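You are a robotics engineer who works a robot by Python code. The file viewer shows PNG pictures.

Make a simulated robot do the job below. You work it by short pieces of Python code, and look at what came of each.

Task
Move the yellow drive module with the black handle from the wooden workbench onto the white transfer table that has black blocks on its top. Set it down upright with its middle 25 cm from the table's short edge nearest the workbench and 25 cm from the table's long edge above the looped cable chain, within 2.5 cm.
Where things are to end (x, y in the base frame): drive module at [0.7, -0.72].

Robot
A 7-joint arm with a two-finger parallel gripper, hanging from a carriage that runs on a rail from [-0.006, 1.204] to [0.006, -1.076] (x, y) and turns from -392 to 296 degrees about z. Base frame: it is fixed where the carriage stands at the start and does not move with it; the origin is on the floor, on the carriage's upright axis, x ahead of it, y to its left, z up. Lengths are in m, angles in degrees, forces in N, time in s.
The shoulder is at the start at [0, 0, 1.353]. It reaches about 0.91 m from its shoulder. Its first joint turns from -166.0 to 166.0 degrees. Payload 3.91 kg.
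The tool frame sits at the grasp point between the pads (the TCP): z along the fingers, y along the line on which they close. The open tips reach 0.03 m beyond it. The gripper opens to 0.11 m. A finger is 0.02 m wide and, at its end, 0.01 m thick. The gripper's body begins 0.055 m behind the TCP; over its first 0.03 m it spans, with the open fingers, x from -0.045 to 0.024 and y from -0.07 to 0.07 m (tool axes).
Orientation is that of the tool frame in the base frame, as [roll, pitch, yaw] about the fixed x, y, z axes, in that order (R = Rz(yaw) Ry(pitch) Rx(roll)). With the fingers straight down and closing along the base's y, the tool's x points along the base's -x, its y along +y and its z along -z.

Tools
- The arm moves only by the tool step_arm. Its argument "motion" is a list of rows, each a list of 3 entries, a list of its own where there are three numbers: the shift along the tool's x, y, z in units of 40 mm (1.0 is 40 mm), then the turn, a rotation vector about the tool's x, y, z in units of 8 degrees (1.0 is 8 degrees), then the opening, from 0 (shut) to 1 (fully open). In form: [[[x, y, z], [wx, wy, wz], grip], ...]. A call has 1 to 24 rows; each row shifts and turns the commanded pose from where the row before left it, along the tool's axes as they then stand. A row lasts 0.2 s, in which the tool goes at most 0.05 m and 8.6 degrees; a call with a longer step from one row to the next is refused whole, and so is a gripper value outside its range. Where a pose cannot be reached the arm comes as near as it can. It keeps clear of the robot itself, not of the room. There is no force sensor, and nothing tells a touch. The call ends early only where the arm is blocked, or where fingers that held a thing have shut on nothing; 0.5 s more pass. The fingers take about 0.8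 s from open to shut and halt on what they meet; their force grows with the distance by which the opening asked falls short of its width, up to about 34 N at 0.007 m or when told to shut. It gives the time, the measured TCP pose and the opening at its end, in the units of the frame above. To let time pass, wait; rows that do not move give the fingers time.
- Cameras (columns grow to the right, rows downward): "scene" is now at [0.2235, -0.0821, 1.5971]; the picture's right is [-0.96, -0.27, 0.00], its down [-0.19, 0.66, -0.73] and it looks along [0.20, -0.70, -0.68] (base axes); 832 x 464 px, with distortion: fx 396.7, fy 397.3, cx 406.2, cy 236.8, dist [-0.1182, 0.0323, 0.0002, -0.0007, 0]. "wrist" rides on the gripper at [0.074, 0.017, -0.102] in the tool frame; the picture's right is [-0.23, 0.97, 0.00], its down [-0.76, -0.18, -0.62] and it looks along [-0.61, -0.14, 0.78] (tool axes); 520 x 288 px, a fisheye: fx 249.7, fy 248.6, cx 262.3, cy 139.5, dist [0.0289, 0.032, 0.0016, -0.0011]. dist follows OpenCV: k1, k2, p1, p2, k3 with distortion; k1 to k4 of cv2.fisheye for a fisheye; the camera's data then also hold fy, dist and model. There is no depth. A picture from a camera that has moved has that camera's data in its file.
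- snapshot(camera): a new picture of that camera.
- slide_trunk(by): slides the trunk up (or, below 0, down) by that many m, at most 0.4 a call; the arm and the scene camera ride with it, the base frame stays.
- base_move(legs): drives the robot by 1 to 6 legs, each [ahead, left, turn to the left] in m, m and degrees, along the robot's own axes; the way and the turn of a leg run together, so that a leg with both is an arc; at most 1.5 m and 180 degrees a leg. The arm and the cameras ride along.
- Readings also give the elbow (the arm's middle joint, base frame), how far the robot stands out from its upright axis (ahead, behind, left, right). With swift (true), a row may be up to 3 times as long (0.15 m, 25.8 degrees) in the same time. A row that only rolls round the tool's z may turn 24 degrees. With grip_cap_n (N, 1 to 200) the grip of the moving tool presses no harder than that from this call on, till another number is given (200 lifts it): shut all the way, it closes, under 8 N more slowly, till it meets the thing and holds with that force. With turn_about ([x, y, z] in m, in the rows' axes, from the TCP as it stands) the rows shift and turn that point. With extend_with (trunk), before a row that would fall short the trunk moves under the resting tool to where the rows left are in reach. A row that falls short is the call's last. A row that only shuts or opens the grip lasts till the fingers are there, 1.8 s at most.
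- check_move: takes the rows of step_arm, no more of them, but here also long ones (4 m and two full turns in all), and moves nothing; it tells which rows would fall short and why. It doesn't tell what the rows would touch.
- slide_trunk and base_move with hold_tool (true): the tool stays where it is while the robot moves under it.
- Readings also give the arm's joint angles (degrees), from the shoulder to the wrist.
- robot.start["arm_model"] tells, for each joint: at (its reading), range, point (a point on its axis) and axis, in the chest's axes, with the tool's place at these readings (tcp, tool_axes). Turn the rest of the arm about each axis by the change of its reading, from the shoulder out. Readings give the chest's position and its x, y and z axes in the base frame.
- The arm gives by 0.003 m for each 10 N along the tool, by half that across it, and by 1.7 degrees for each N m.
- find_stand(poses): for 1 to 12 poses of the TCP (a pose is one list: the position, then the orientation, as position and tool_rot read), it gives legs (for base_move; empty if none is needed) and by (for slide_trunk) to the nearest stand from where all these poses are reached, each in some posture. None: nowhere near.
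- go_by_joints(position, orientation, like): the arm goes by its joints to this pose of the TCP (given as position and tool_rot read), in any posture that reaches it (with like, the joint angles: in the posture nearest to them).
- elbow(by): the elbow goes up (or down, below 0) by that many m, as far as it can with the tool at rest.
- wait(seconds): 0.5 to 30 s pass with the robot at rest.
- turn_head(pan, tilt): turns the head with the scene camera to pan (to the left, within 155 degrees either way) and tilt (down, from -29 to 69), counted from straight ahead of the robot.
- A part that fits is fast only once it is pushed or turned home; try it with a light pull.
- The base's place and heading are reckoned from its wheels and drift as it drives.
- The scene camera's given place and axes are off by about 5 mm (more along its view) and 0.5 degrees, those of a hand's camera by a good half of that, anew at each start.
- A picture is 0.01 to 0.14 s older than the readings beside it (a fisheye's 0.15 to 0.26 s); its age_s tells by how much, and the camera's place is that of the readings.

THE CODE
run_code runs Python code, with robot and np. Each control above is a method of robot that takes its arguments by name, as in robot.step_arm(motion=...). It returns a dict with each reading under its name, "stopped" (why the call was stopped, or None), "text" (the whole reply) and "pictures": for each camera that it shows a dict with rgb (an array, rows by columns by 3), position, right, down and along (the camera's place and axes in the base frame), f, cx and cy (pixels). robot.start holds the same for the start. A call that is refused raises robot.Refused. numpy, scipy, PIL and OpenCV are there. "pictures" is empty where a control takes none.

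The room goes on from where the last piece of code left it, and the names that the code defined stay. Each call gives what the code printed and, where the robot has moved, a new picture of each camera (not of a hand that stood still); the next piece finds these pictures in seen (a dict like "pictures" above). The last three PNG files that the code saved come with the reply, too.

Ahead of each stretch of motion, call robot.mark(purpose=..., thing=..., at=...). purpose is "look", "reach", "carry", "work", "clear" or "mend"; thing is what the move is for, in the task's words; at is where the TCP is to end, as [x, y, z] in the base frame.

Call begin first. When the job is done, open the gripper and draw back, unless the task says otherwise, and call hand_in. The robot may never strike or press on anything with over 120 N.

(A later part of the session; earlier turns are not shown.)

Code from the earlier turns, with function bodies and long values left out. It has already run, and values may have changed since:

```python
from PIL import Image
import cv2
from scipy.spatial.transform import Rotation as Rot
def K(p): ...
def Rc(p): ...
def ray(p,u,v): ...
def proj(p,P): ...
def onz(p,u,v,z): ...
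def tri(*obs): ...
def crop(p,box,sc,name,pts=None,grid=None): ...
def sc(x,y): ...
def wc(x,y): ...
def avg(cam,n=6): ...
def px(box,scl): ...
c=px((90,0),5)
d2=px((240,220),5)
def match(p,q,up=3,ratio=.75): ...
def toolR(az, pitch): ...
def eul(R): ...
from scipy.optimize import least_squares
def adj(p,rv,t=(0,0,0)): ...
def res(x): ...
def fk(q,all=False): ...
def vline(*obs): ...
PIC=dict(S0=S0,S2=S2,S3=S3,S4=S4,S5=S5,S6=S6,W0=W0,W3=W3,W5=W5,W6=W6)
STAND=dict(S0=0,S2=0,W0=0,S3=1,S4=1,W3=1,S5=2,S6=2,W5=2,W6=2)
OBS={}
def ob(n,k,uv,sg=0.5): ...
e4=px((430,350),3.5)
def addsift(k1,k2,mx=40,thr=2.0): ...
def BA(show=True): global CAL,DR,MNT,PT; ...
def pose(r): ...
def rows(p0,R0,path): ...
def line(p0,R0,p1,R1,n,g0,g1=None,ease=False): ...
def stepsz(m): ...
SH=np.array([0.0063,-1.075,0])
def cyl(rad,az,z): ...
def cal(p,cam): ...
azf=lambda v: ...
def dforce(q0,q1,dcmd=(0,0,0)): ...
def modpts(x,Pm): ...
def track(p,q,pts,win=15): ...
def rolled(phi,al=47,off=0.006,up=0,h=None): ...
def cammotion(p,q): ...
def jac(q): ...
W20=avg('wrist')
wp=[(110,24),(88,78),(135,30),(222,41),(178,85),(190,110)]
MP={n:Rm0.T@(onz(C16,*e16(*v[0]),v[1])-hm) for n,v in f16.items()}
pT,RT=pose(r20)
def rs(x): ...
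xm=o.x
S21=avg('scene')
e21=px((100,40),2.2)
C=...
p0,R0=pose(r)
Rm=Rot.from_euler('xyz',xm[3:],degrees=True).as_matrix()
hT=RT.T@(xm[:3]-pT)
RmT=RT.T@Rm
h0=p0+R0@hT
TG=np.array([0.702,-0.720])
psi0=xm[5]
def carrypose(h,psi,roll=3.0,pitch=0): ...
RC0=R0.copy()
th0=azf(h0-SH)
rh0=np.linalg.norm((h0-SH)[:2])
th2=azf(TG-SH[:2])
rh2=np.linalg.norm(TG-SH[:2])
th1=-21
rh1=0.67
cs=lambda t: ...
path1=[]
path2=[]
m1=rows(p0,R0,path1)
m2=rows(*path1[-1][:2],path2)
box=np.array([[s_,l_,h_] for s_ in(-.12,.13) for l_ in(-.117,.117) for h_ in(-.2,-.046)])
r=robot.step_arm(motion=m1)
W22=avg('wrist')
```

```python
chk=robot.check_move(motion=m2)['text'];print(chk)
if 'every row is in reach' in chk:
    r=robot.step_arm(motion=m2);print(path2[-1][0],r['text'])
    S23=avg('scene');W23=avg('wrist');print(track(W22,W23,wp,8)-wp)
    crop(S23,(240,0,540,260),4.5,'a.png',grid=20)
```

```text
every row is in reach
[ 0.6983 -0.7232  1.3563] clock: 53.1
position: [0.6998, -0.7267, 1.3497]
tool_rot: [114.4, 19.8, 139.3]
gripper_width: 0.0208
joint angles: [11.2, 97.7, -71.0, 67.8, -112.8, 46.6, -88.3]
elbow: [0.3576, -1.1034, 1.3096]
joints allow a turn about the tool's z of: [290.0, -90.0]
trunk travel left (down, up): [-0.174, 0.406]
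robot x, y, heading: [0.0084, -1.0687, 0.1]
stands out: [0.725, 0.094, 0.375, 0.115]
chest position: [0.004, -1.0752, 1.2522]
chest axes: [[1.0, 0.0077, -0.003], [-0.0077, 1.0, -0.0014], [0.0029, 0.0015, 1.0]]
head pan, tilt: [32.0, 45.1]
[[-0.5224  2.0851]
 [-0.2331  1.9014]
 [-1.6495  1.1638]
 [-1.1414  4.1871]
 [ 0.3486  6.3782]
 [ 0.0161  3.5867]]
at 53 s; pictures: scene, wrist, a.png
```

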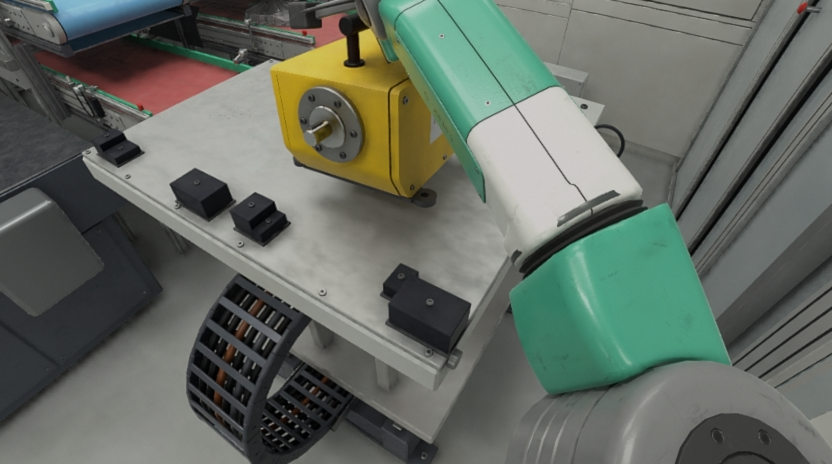

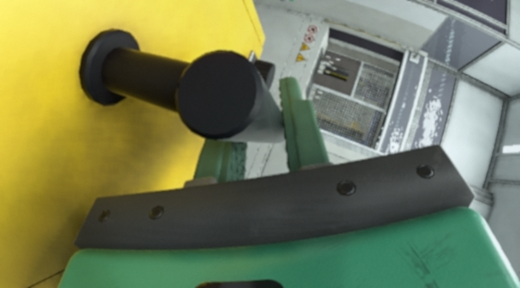

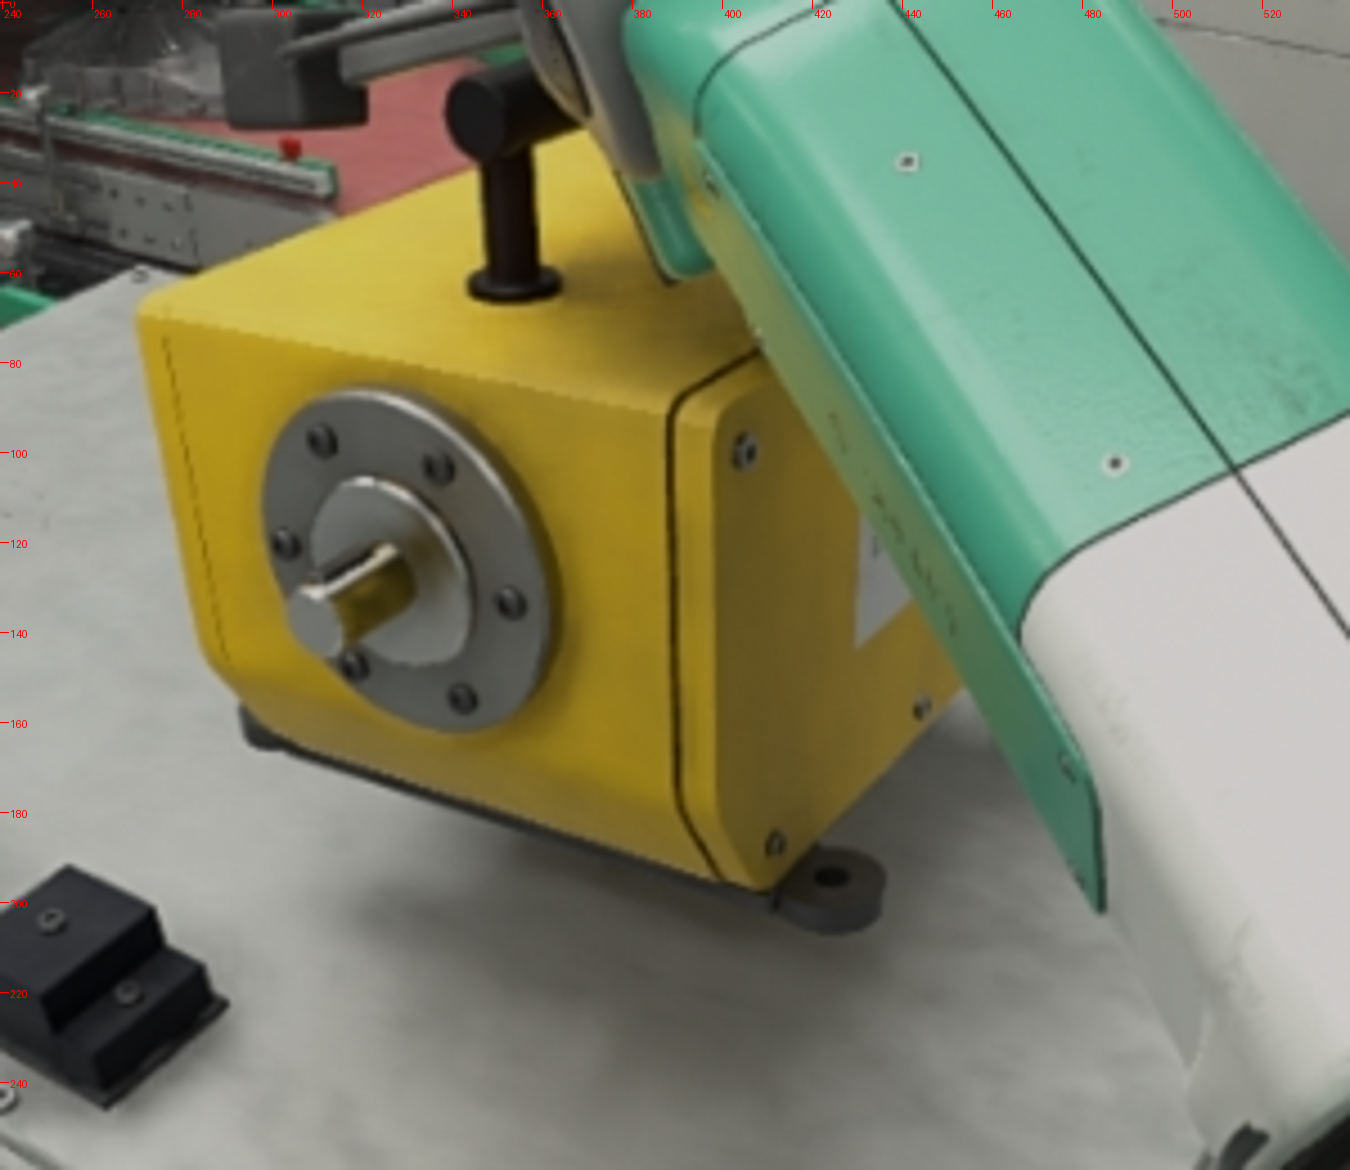

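```python
e23=px((240,0),4.5)
def tablecam(p,names):
    C=cal(p,'scene');uv=track(S21,p,[OBS[n]['S21'][0] for n in names],7);X=np.array([PT[n] for n in names])
    f=lambda x:np.r_[(proj(adj(C,x[:3],x[3:]),X)-uv).ravel()/.25,x[:3]/.004,x[3:]/.005]
    o=least_squares(f,np.zeros(6));print('cam',o.x,np.std(o.fun));return adj(C,o.x[:3],o.x[3:])
C23=tablecam(S23,['screw2','screw3','b2','b3','big','small','screw6','screw4'])
pT,RT=pose(r);DRF=np.array([-0.002,0.005,0]);hb=pT+RT@hT+DRF
MP['b5']=np.array([-0.126,-0.0194,-0.1335]);MP['hn']=np.array([-0.069,0,0])
f23=dict(b1=(285,544),b2=(320,441),b3=(437,469),b4=(510,603),b5=(461,699),b6=(353,666),sh=(315,622),hn=(475,120),FL=(136,316),FR=(716,420))
def rs(x):
    Rm=Rot.from_euler('xyz',x[3:],degrees=True)
    return np.r_[(proj(C23,Rm.apply([MP[n] for n in f23])+x[:3])-[e23(*f23[n]) for n in f23]).ravel()/1.0,(x[:3]-hb)/.003]
o=least_squares(rs,np.r_[hb,0,0,0]);print(o.x,hb,o.fun.round(1));xm2=o.x;Rm=Rot.from_euler('xyz',xm2[3:],degrees=True).as_matrix()
def inmod(uv,l):
    o_,d_=ray(C23,*e23(*uv));o_=Rm.T@(o_-xm2[:3]);d_=Rm.T@d_;return o_+d_*(l-o_[1])/d_[1]
print('foot',inmod((830,877),-0.1016),'post',inmod((514,281),0))
crop(W23,(60,0,360,200),4.5,'a.png',pts=proj(cal(W23,'wrist'),[xm2[:3]-DRF+Rm@v for v in ([-.069,0,0],[.069,0,0],[-.059,0,-.043],[.117,.089,-.046])]),grid=20)
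```

```text
cam [-0.1316 -0.2494  0.1803  0.0862  0.0067  0.1405] 64.59661364662608
[ 0.7379 -0.7369  1.242   9.5372  5.8993  3.5092] [ 0.7015 -0.7185  1.3483] [  1.7  -1.   -3.    1.1  -1.7   2.3   3.8   2.3   7.3  -0.3   6.5  -1.6
   0.8   7.6  -6.1 -15.5 -11.9  -5.2  -3.9   4.3  12.2  -6.1 -35.4]
foot [-0.1076 -0.1016 -0.1794] post [-0.064   0.     -0.0577]
at 53 s; pictures: a.png
```

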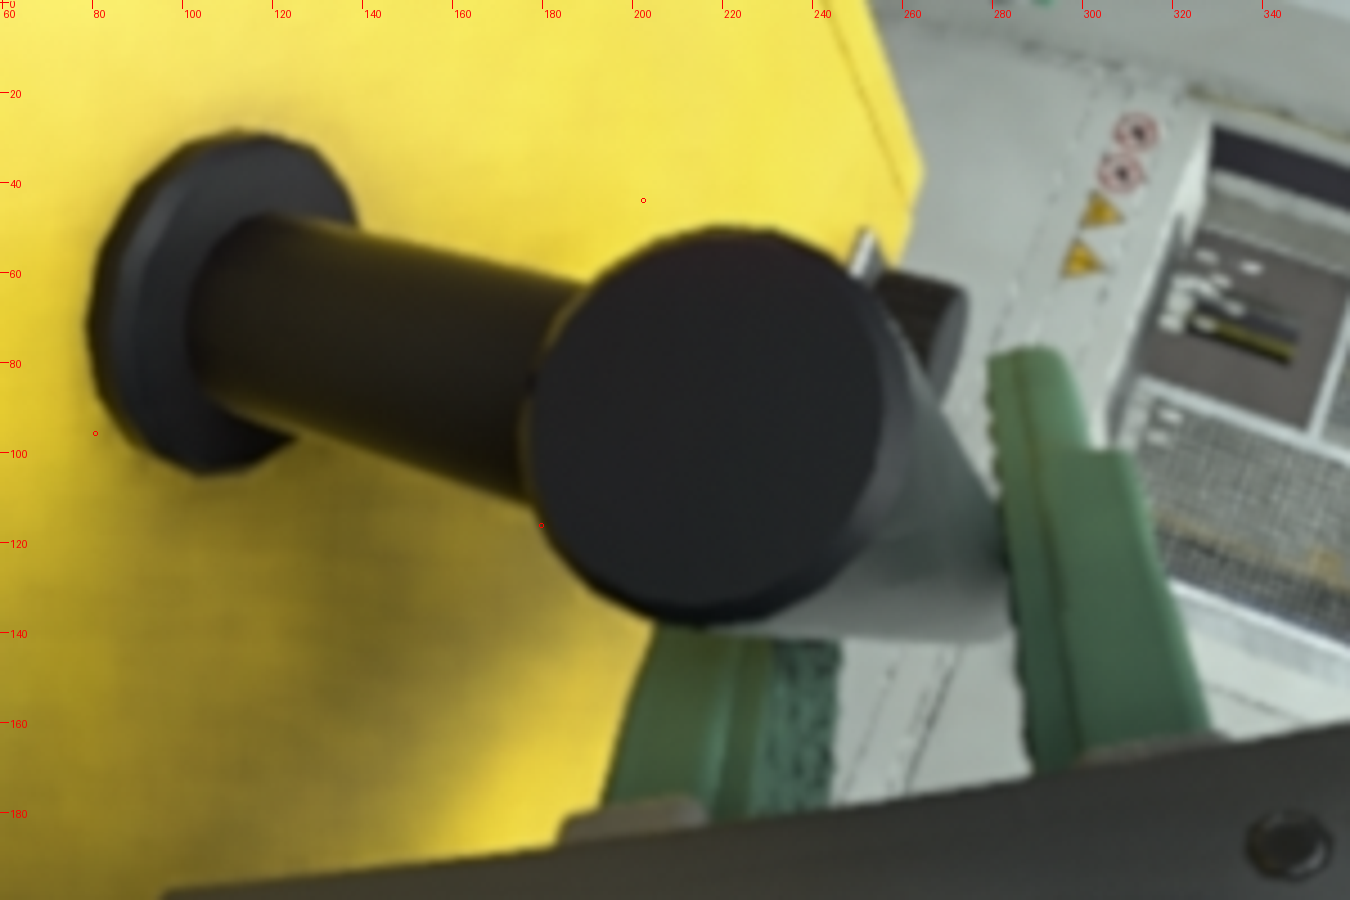

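```python
def tmatch(p,q,uv,uv2,w=5,sr=4):
    g=lambda p:cv2.cvtColor(p['rgb'],cv2.COLOR_RGB2GRAY).astype(np.float32)
    def patch(im,c,h):
        xs=np.arange(-h*5,h*5+1)/5;X,Y=np.meshgrid(c[0]+xs,c[1]+xs);return cv2.remap(im,X.astype(np.float32),Y.astype(np.float32),cv2.INTER_CUBIC)
    R_=cv2.matchTemplate(patch(g(q),uv2,w+sr),patch(g(p),uv,w),cv2.TM_CCOEFF_NORMED);_,mx,_,loc=cv2.minMaxLoc(R_)
    return np.array(uv2)+np.array(loc)/5-sr,mx
def tablecam(p,names):
    C=cal(p,'scene');C['position']=C['position']+[-.0015,.0046,0];res_=[(n,*tmatch(S21,p,OBS[n]['S21'][0],proj(C,PT[n])[0])) for n in names];res_=[x for x in res_ if x[2]>0.8]
    uv=np.array([x[1] for x in res_]);X=np.array([PT[x[0]] for x in res_])
    f=lambda x:np.r_[(proj(adj(C,x[:3],x[3:]),X)-uv).ravel()/.25,x[:3]/.003,x[3:]/.003]
    o=least_squares(f,np.zeros(6));print('cam',len(res_),o.x,np.std(o.fun));return adj(C,o.x[:3],o.x[3:])
TN=['screw2','screw3','b2','b3','big','small','screw6','screw4']
C23=tablecam(S23,TN)
o=least_squares(rs,np.r_[hb,0,0,0]);print(o.x,hb,o.fun.round(1));xm2=o.x;Rm=Rot.from_euler('xyz',xm2[3:],degrees=True).as_matrix()
print('foot',inmod((830,877),-0.1016),'post',inmod((514,281),0))
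for v in ([-.073,.102,-.2],[-.073,-.102,-.2],[.115,.102,-.2],[.115,-.102,-.2],[0,0,-.123],[0,0,-.2]): print(v,xm2[:3]+Rm@v)
```

```text
cam 8 [-0.      0.     -0.0012 -0.0008 -0.0001 -0.0008] 0.6676772369679472
[ 0.7038 -0.7157  1.3445 -2.311   4.2401  4.0862] [ 0.7015 -0.7185  1.3483] [ 0.6  0.5  0.4  0.4  0.5 -0.1  0.8  0.3  1.   0.4  0.9  0.8  0.1  0.7
  3.  -0.9 -3.7 -1.7 -3.2 -0.4  0.8  0.9 -1.3]
foot [-0.0678 -0.1016 -0.1987] post [-0.0628  0.     -0.0428]
[-0.073, 0.102, -0.2] [ 0.6095 -0.6284  1.1465]
[-0.073, -0.102, -0.2] [ 0.6246 -0.8317  1.1547]
[0.115, 0.102, -0.2] [ 0.7965 -0.615   1.1326]
[0.115, -0.102, -0.2] [ 0.8116 -0.8183  1.1408]
[0, 0, -0.123] [ 0.6951 -0.7213  1.2219]
[0, 0, -0.2] [ 0.6896 -0.7248  1.1452]
at 53 s; pictures: none, as the robot has not moved
```

```python
p0,R0=pose(r);h0=p0+R0@hT;rv=Rot.from_matrix(Rm.T).as_rotvec();path=[]
for i in range(1,13):
    e=cs(i/12);R=Rot.from_rotvec(rv*e).as_matrix()@R0
    path.append((h0+np.array([-0.001,0.003,-0.046])*e-R@hT,R,0))
m=rows(p0,R0,path);chk=robot.check_move(motion=m)['text'];print(chk)
if 'every row is in reach' in chk:
    r=robot.step_arm(motion=m);print(path[-1][0],r['text'])
    S24=avg('scene');W24=avg('wrist');crop(S24,(240,20,540,280),4.5,'a.png',grid=20)
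```

```text
every row is in reach
[ 0.6985 -0.7235  1.3033] clock: 56.6
position: [0.6999, -0.7234, 1.3043]
tool_rot: [109.6, 21.0, 133.5]
gripper_width: 0.0208
joint angles: [13.2, 92.5, -74.4, 75.5, -130.3, 42.8, -72.8]
elbow: [0.3603, -1.1138, 1.279]
joints allow a turn about the tool's z of: [290.0, -100.0]
trunk travel left (down, up): [-0.174, 0.406]
robot x, y, heading: [0.0084, -1.0687, 0.1]
stands out: [0.725, 0.094, 0.376, 0.125]
chest position: [0.0041, -1.0752, 1.2522]
chest axes: [[1.0, 0.0076, -0.0029], [-0.0077, 1.0, -0.0014], [0.0029, 0.0015, 1.0]]
head pan, tilt: [32.0, 45.1]
at 57 s; pictures: scene, wrist, a.png
```

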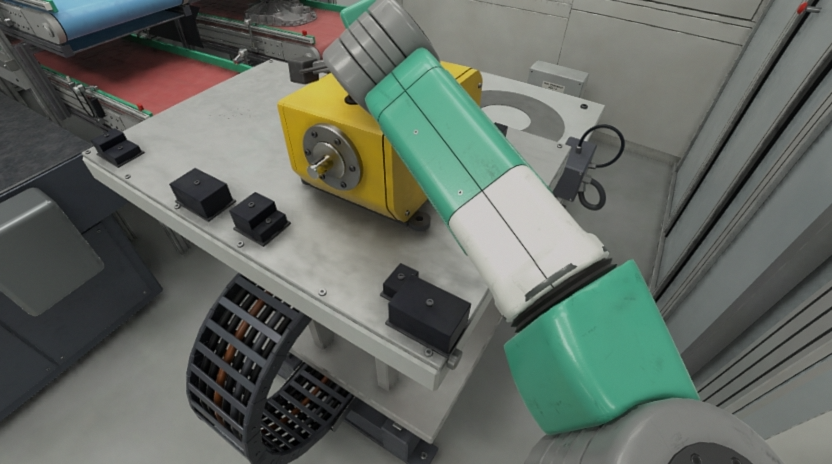

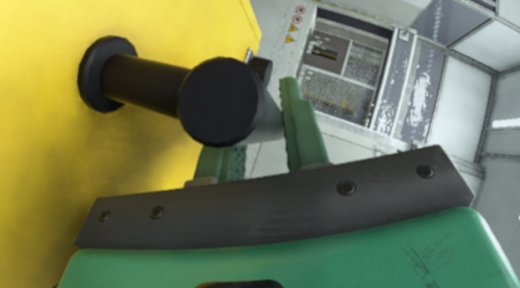

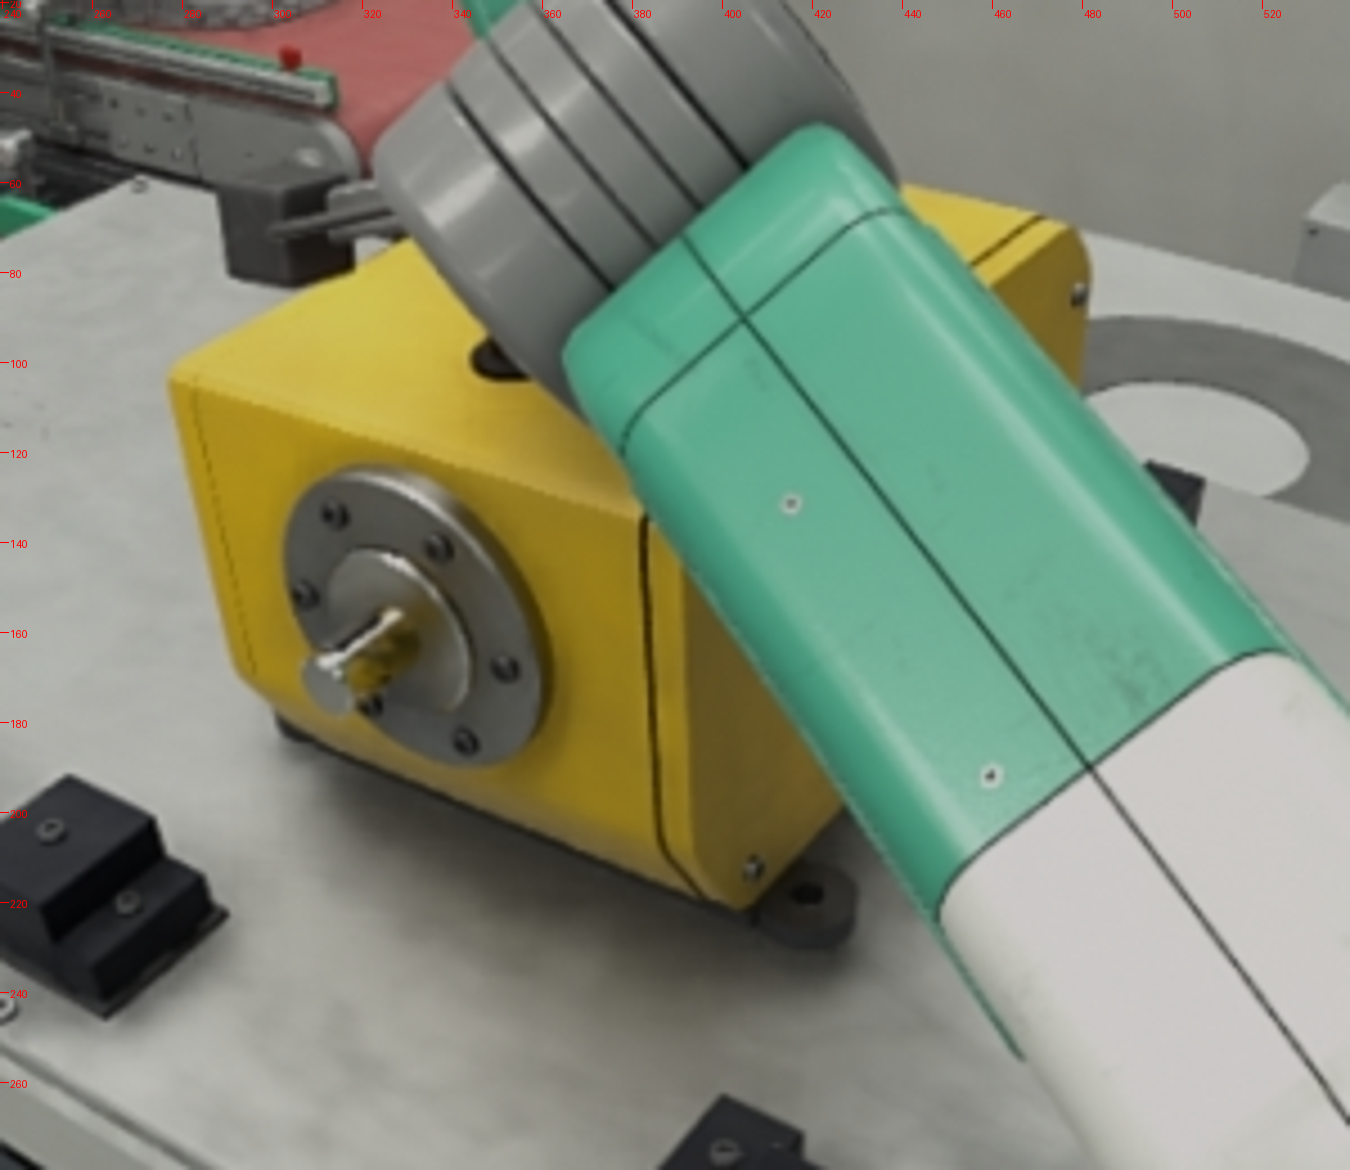

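```python
p0,R0=pose(r)
path=[(p0+np.array([0,0,-0.009])*cs(i/5),R0,0) for i in range(1,6)]
r=robot.step_arm(motion=rows(p0,R0,path));print(path[-1][0],r['text'])
S25=avg('scene');W25=avg('wrist');crop(S25,(240,20,540,280),4.5,'a.png',grid=20)
```

```text
[ 0.6999 -0.7234  1.2953] clock: 57.7
position: [0.6996, -0.7233, 1.2977]
tool_rot: [108.3, 21.2, 132.9]
gripper_width: 0.0208
joint angles: [13.5, 91.4, -74.5, 76.6, -133.2, 42.1, -71.0]
elbow: [0.3602, -1.1169, 1.2696]
joints allow a turn about the tool's z of: [290.0, -100.0]
trunk travel left (down, up): [-0.174, 0.406]
robot x, y, heading: [0.0084, -1.0687, 0.1]
stands out: [0.725, 0.094, 0.377, 0.126]
chest position: [0.0045, -1.075, 1.2523]
chest axes: [[1.0, 0.0076, -0.0025], [-0.0076, 1.0, -0.0012], [0.0025, 0.0013, 1.0]]
head pan, tilt: [32.0, 45.1]
at 58 s; pictures: scene, wrist, a.png
```

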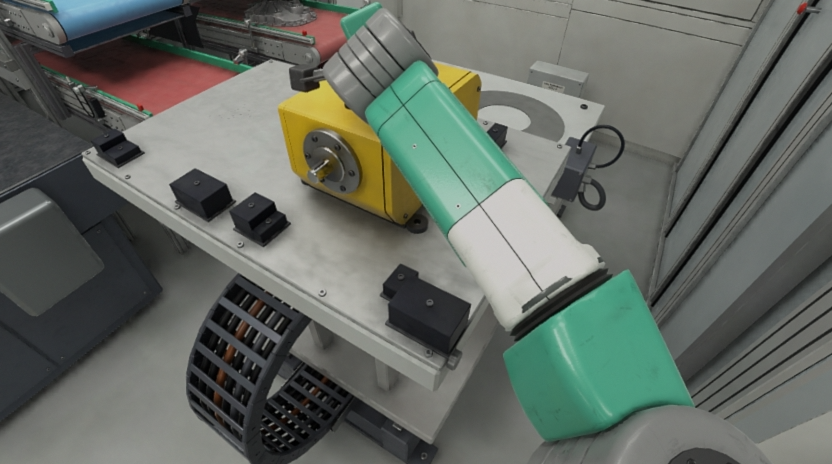

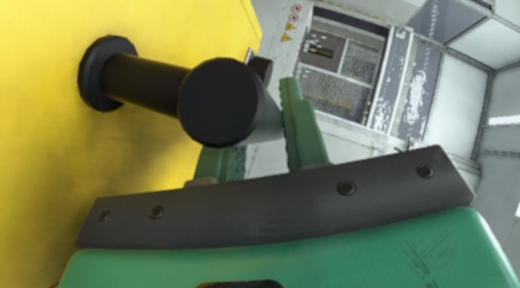

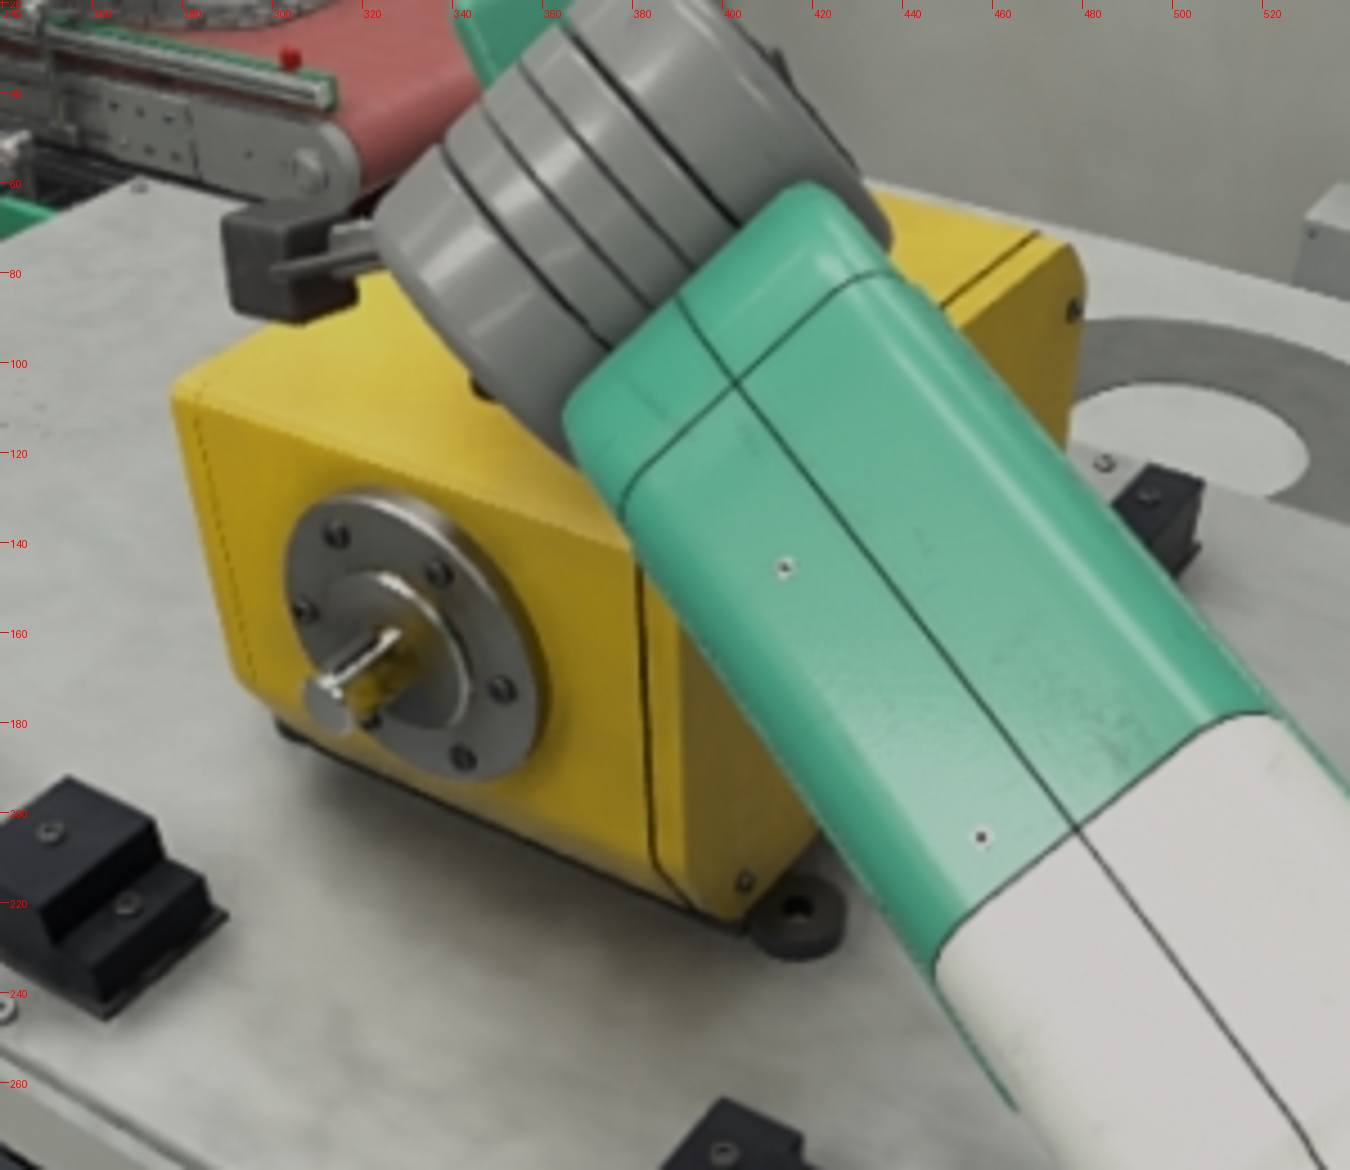

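```python
p0,R0=pose(r)
path=[(p0+np.array([0,0,-0.007])*cs(i/3),R0,0) for i in range(1,4)]
r=robot.step_arm(motion=rows(p0,R0,path));print(path[-1][0],r['text'])
S26=avg('scene');W26=avg('wrist');crop(S26,(240,20,540,280),4.5,'a.png',grid=20)
```

```text
[ 0.6996 -0.7233  1.2907] clock: 58.5
position: [0.6997, -0.7233, 1.2977]
tool_rot: [108.3, 21.3, 132.9]
gripper_width: 0.0208
joint angles: [13.6, 91.3, -74.6, 76.9, -133.4, 42.2, -70.8]
elbow: [0.3592, -1.1178, 1.2721]
joints allow a turn about the tool's z of: [290.0, -100.0]
trunk travel left (down, up): [-0.174, 0.406]
robot x, y, heading: [0.0084, -1.0687, 0.1]
stands out: [0.725, 0.094, 0.377, 0.127]
chest position: [0.004, -1.0742, 1.253]
chest axes: [[1.0, 0.0076, -0.0015], [-0.0076, 1.0, -0.0009], [0.0015, 0.0009, 1.0]]
head pan, tilt: [32.0, 45.1]
at 59 s; pictures: scene, wrist, a.png
```

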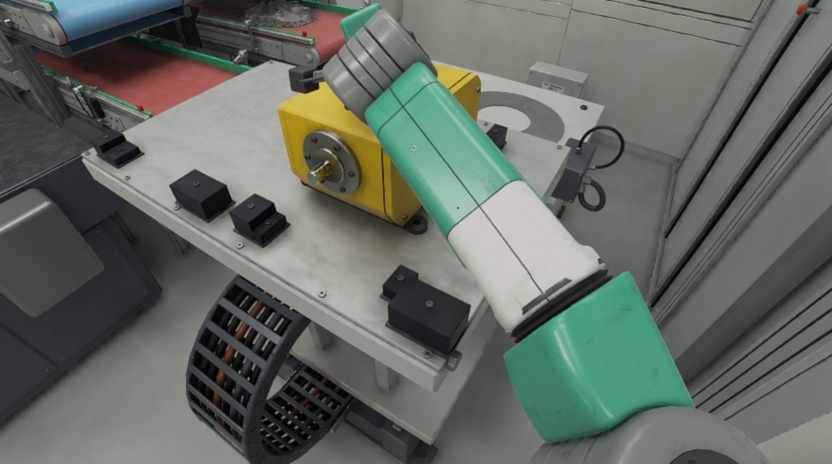

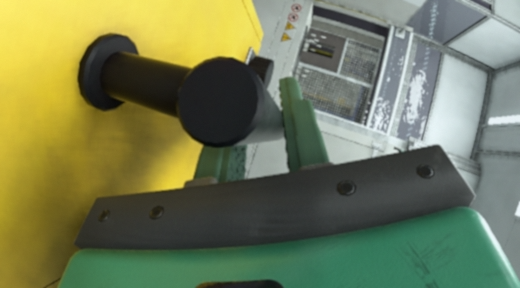

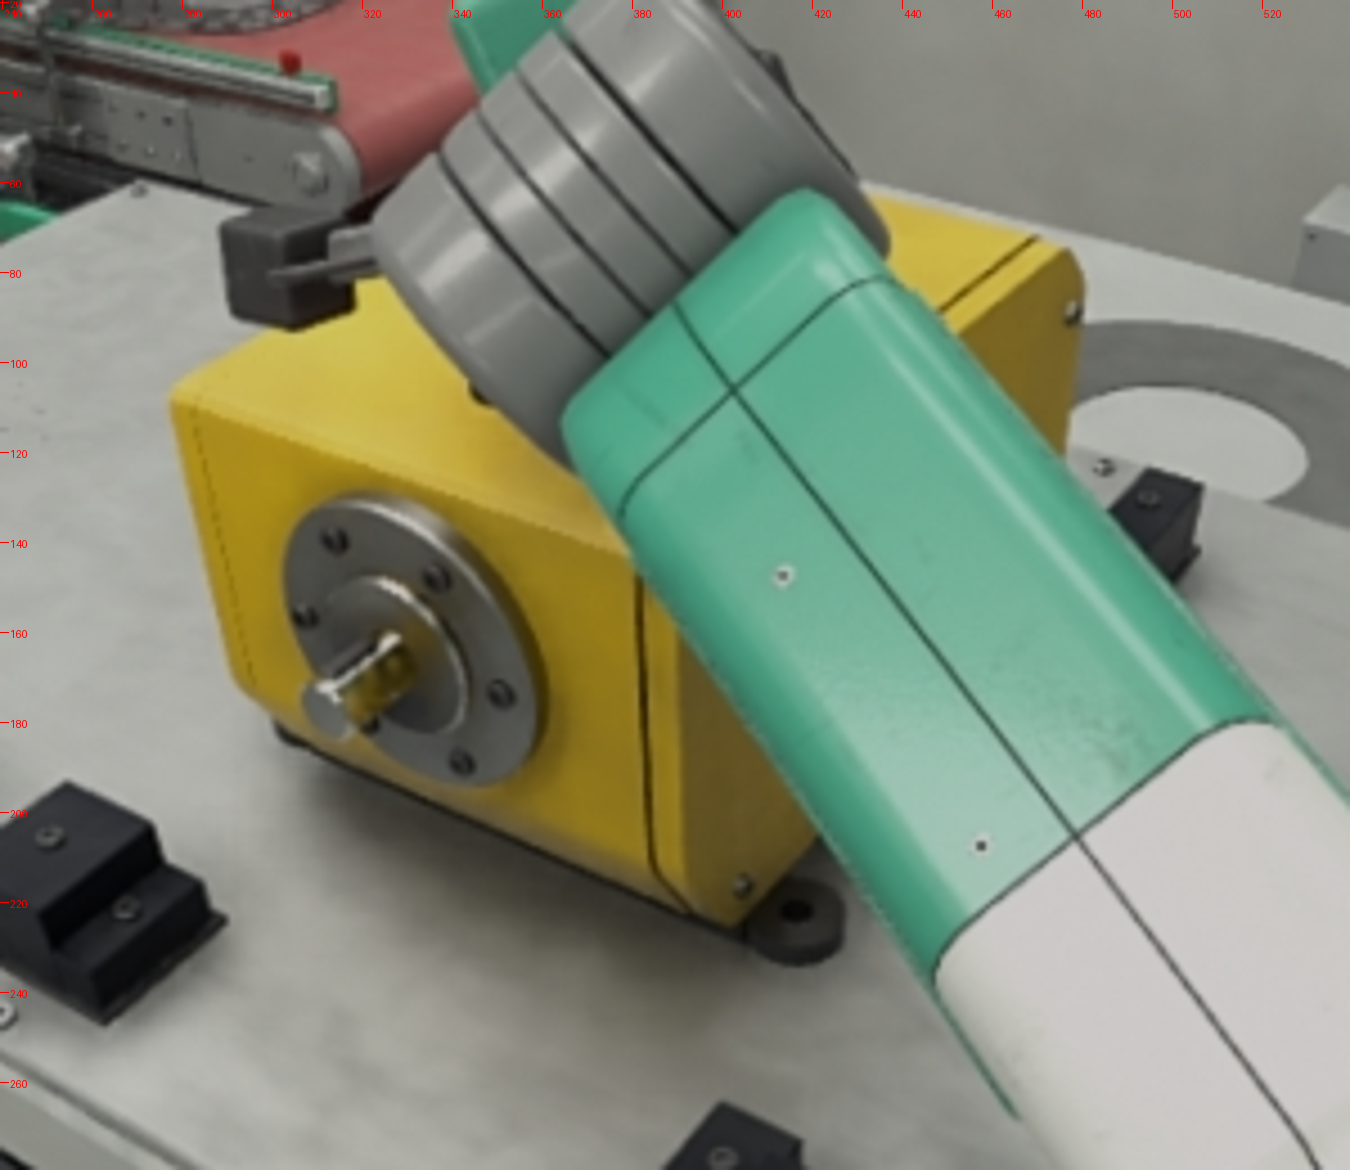

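```python
e23=px((240,20),4.5);C23=tablecam(S26,TN+['screwF6','screwF1']);pT,RT=pose(r);hb=pT+RT@hT+DRF
f23=dict(b1=(302,617),b2=(333,540),b3=(437,578),b4=(499,694),b5=(461,763),sh=(325,711),FL=(170,402))
o=least_squares(rs,np.r_[hb,0,0,0]);print(o.x,hb,o.fun.round(1));xm3=o.x
a3=np.array([np.cos(np.radians(xm3[5])),np.sin(np.radians(xm3[5])),0]);h3=pT+RT@hT
# let go, roll back a little, slide the fingers off the bar, then rise away
def off(back,roll,up=0,away=0,g=0.36):
    R=Rot.from_rotvec(-a3*np.radians(roll)).as_matrix()@RT
    return h3-R@hT-back*R[:,2]+[0,0,0.006+up]+away*np.array([-0.45,-0.89,0]),R,g
rel=[off(0,0,-0.003),off(0,0),off(0,0)]
ret=[off(0.004,3),off(0.016,6),off(0.035,9),off(0.058,11),off(0.08,12,0.01,0.008,0.5),off(0.095,12,0.025,0.03,0.65),off(0.10,12,0.04,0.06,0.8),off(0.10,12,0.05,0.09,0.95),off(0.10,12,0.055,0.105,1.0)]
m=rows(pT,RT,rel+ret);print(stepsz(m),ret[-1][0],ret[-1][0]-0.205*ret[-1][1][:,2],robot.check_move(motion=m)['text'])
```

```text
cam 10 [ 0.001  -0.0007 -0.0015 -0.0004  0.0005 -0.0002] 0.5637033166082192
[ 0.7036 -0.7162  1.2938 -1.5338 -0.1625 -1.1717] [ 0.7017 -0.7154  1.2968] [ 1.9 -0.   0.2  0.1 -1.1 -0.2  0.2  0.2  0.8  0.4 -0.5  0.2 -1.7 -1.
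  0.6 -0.3 -1. ]
(np.float64(0.040383895891300196), np.float64(3.000000000000003)) [ 0.5753 -0.8654  1.4   ] [ 0.4171 -0.9657  1.4833] every row is in reach
at 59 s; pictures: scene, wrist
```

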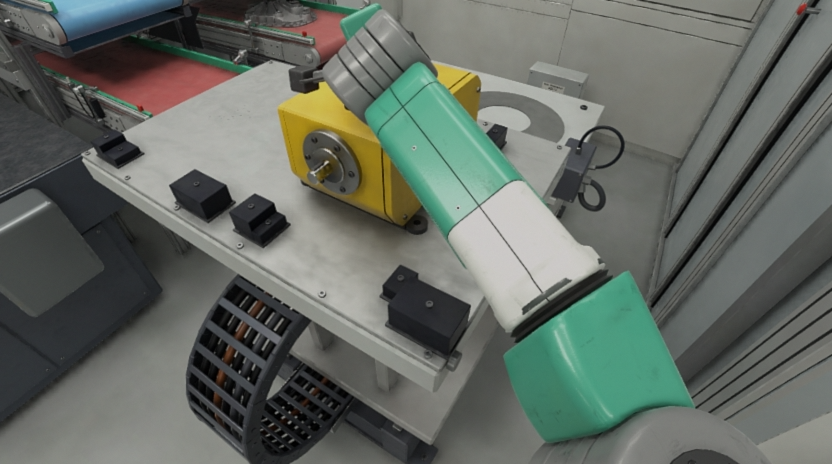

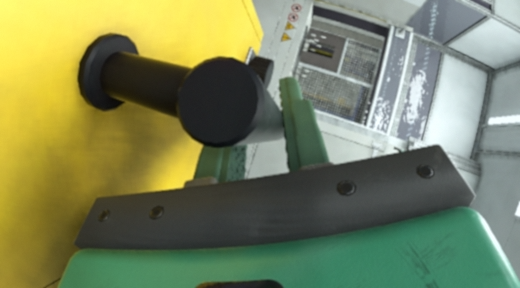

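```python
def off(back,roll,up=0,away=0,g=0.36):
    R=Rot.from_rotvec(-a3*np.radians(roll)).as_matrix()@RT
    return h3-R@hT-back*R[:,2]+[0,0,0.006+up]+away*np.array([0.1,-0.995,0]),R,g
ret=[off(0.004,3),off(0.016,6),off(0.035,9),off(0.056,11),off(0.072,12,0.008,0.01,0.42),off(0.08,12,0.022,0.038,0.55),off(0.08,12,0.036,0.076,0.72),off(0.08,12,0.045,0.114,0.88),off(0.08,12,0.049,0.143,1.0),off(0.08,12,0.05,0.155,1.0)]
m=rows(pT,RT,rel+ret);chk=robot.check_move(motion=m)['text'];print(stepsz(m),ret[-1][0]-0.205*ret[-1][1][:,2],chk)
if 'every row is in reach' in chk:
    robot.mark(purpose="clear",thing="yellow drive module",at=ret[-1][0].tolist())
    r=robot.step_arm(motion=m);print(r['text'])
    S27=avg('scene');crop(S27,(240,20,540,280),4.5,'a.png',grid=20)
```

```text
(np.float64(0.04049735917316092), np.float64(3.000000000000003)) [ 0.4953 -1.0167  1.4701] every row is in reach
clock: 62.4
position: [0.6548, -0.9159, 1.3775]
tool_rot: [118.5, 29.4, 137.3]
gripper_width: 0.1101
joint angles: [39.7, 100.4, -67.6, 92.8, -107.3, 52.3, -92.4]
elbow: [0.2967, -1.2652, 1.3307]
joints allow a turn about the tool's z of: [310.0, -80.0]
trunk travel left (down, up): [-0.174, 0.406]
robot x, y, heading: [0.0084, -1.0687, 0.1]
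stands out: [0.679, 0.1, 0.213, 0.273]
chest position: [0.0056, -1.0721, 1.251]
chest axes: [[1.0, 0.0077, 0.0], [-0.0077, 1.0, 0.0], [0.0, 0.0, 1.0]]
head pan, tilt: [32.0, 45.1]
at 62 s; pictures: scene, wrist, a.png
```

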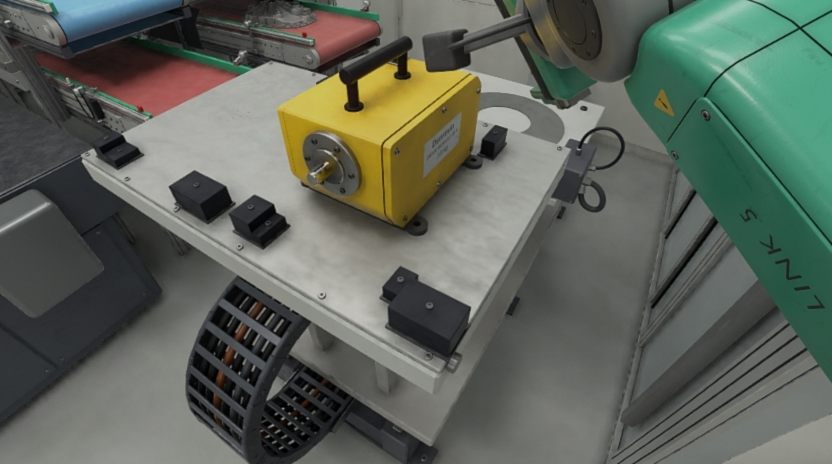

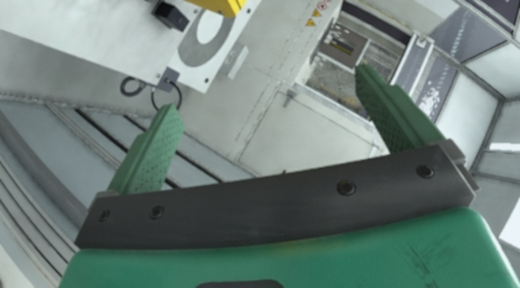

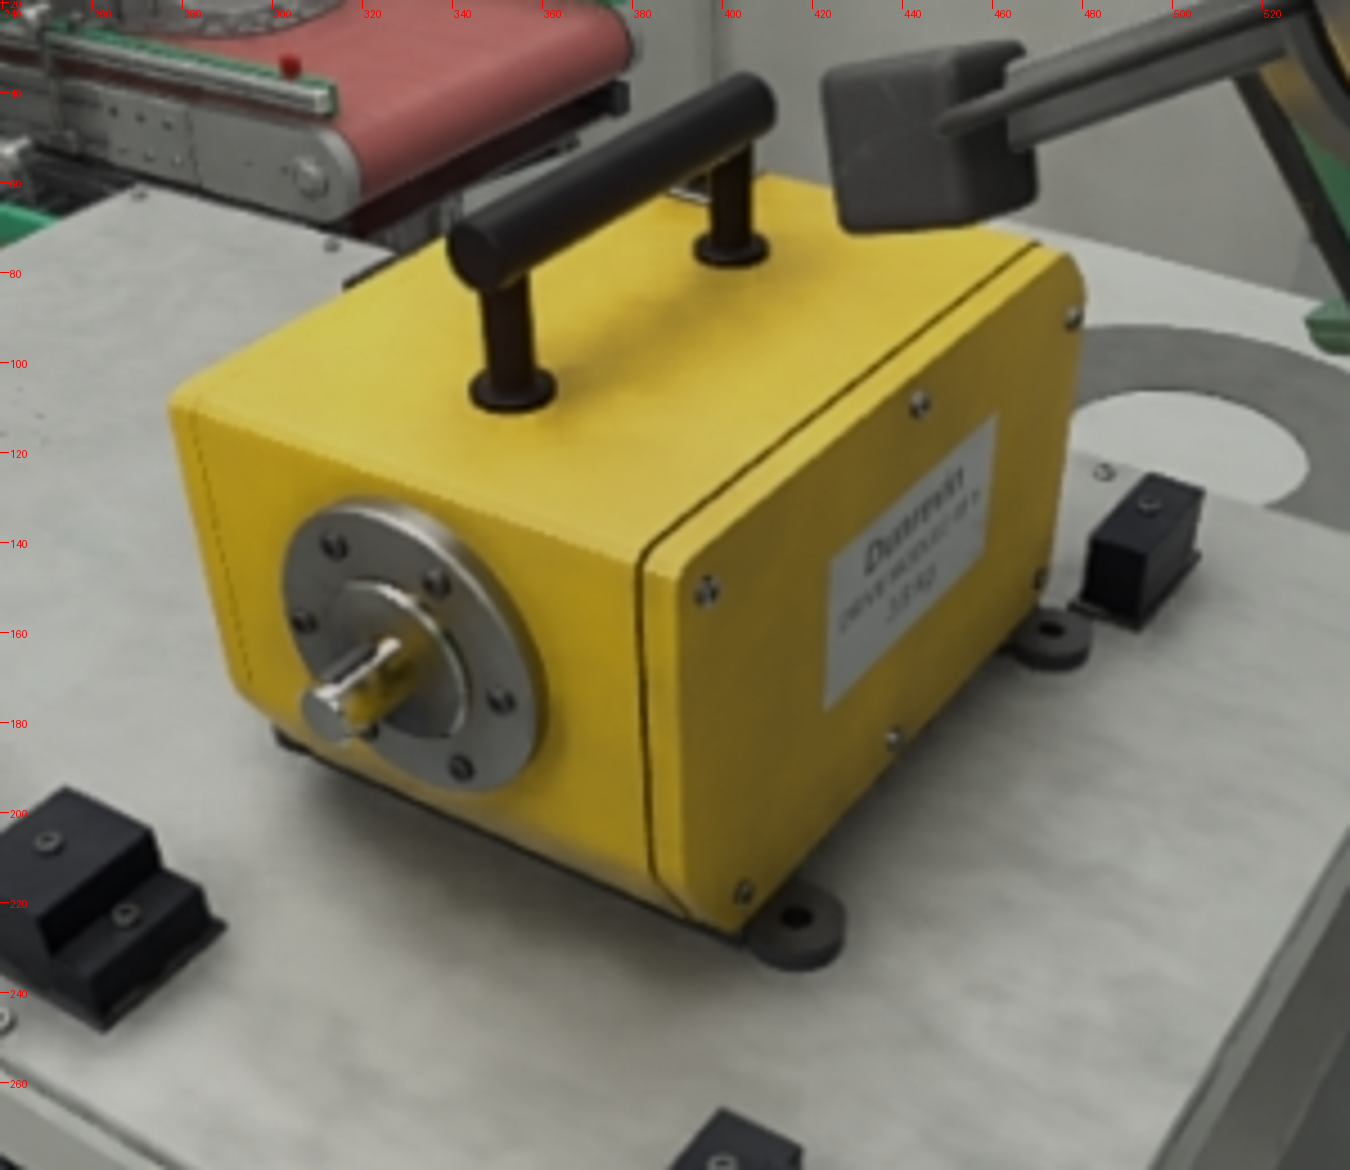

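```python
C=tablecam(S27,TN+['screwF6','screwF1','screwF2']);zt=1.092
pa,pb=onz(C,*e23(512,387),zt+0.161),onz(C,*e23(731,247),zt+0.161)
fl,fr,br=[onz(C,*e23(*p),zt+0.158) for p in[(168,405),(676,580),(1078,254)]]
print('posts',pa,pb,(pa+pb)/2,'top',fl,fr,br,(fl+br)/2,'feet',onz(C,*e23(796,917),zt+.009),onz(C,*e23(1051,630),zt+.009))
ea=px((380,280),8);eb=px((480,110),8);Cc=CAL['S21']
corner=onz(Cc,*ea(512,735),zt);far=onz(Cc,*eb(747,315),zt);print('plate corner',corner,far,'frame corner',onz(Cc,*ea(480,795),zt-.005))
mid=((pa+pb)/2+(fl+br)/2)/2;print('middle',mid,'from long edge',mid[0]-corner[0],'from short edge',mid[1]-(corner[1]+far[1])/2)
H=cv2.getPerspectiveTransform(np.float32([e23(831,560),e23(997,411),e23(983,561),e23(824,714)]),np.float32([[0,0],[600,0],[600,300],[0,300]]))
Image.fromarray(cv2.warpPerspective(S27['rgb'],H,(600,300),flags=cv2.INTER_CUBIC)).save('a.png')
```

```text
cam 11 [-0.0004 -0.0009 -0.0009 -0.0002 -0.0001 -0.0003] 0.7524734582160436
posts [ 0.6358 -0.719   1.253 ] [ 0.7511 -0.7184  1.253 ] [ 0.6934 -0.7187  1.253 ] top [ 0.5803 -0.6368  1.25  ] [ 0.5821 -0.8117  1.25  ] [ 0.817 -0.812  1.25 ] [ 0.6986 -0.7244  1.25  ] feet [ 0.6314 -0.8202  1.101 ] [ 0.8212 -0.8192  1.101 ]
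plate corner [ 0.4581 -0.9562  1.092 ] [ 0.9716 -0.9532  1.092 ] frame corner [ 0.4505 -0.9559  1.087 ]
middle [ 0.696  -0.7215  1.2515] from long edge 0.2379149017976313 from short edge 0.2331828106023477
at 62 s; pictures: a.png
```

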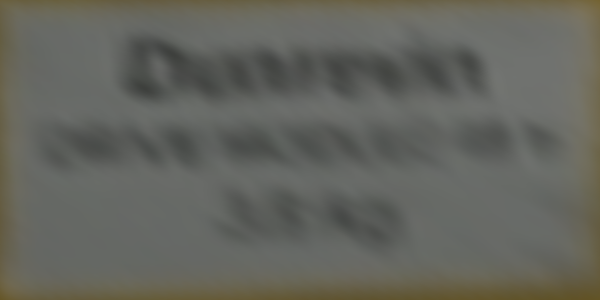

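Request:
hand_in()

```text
Handed in.
```

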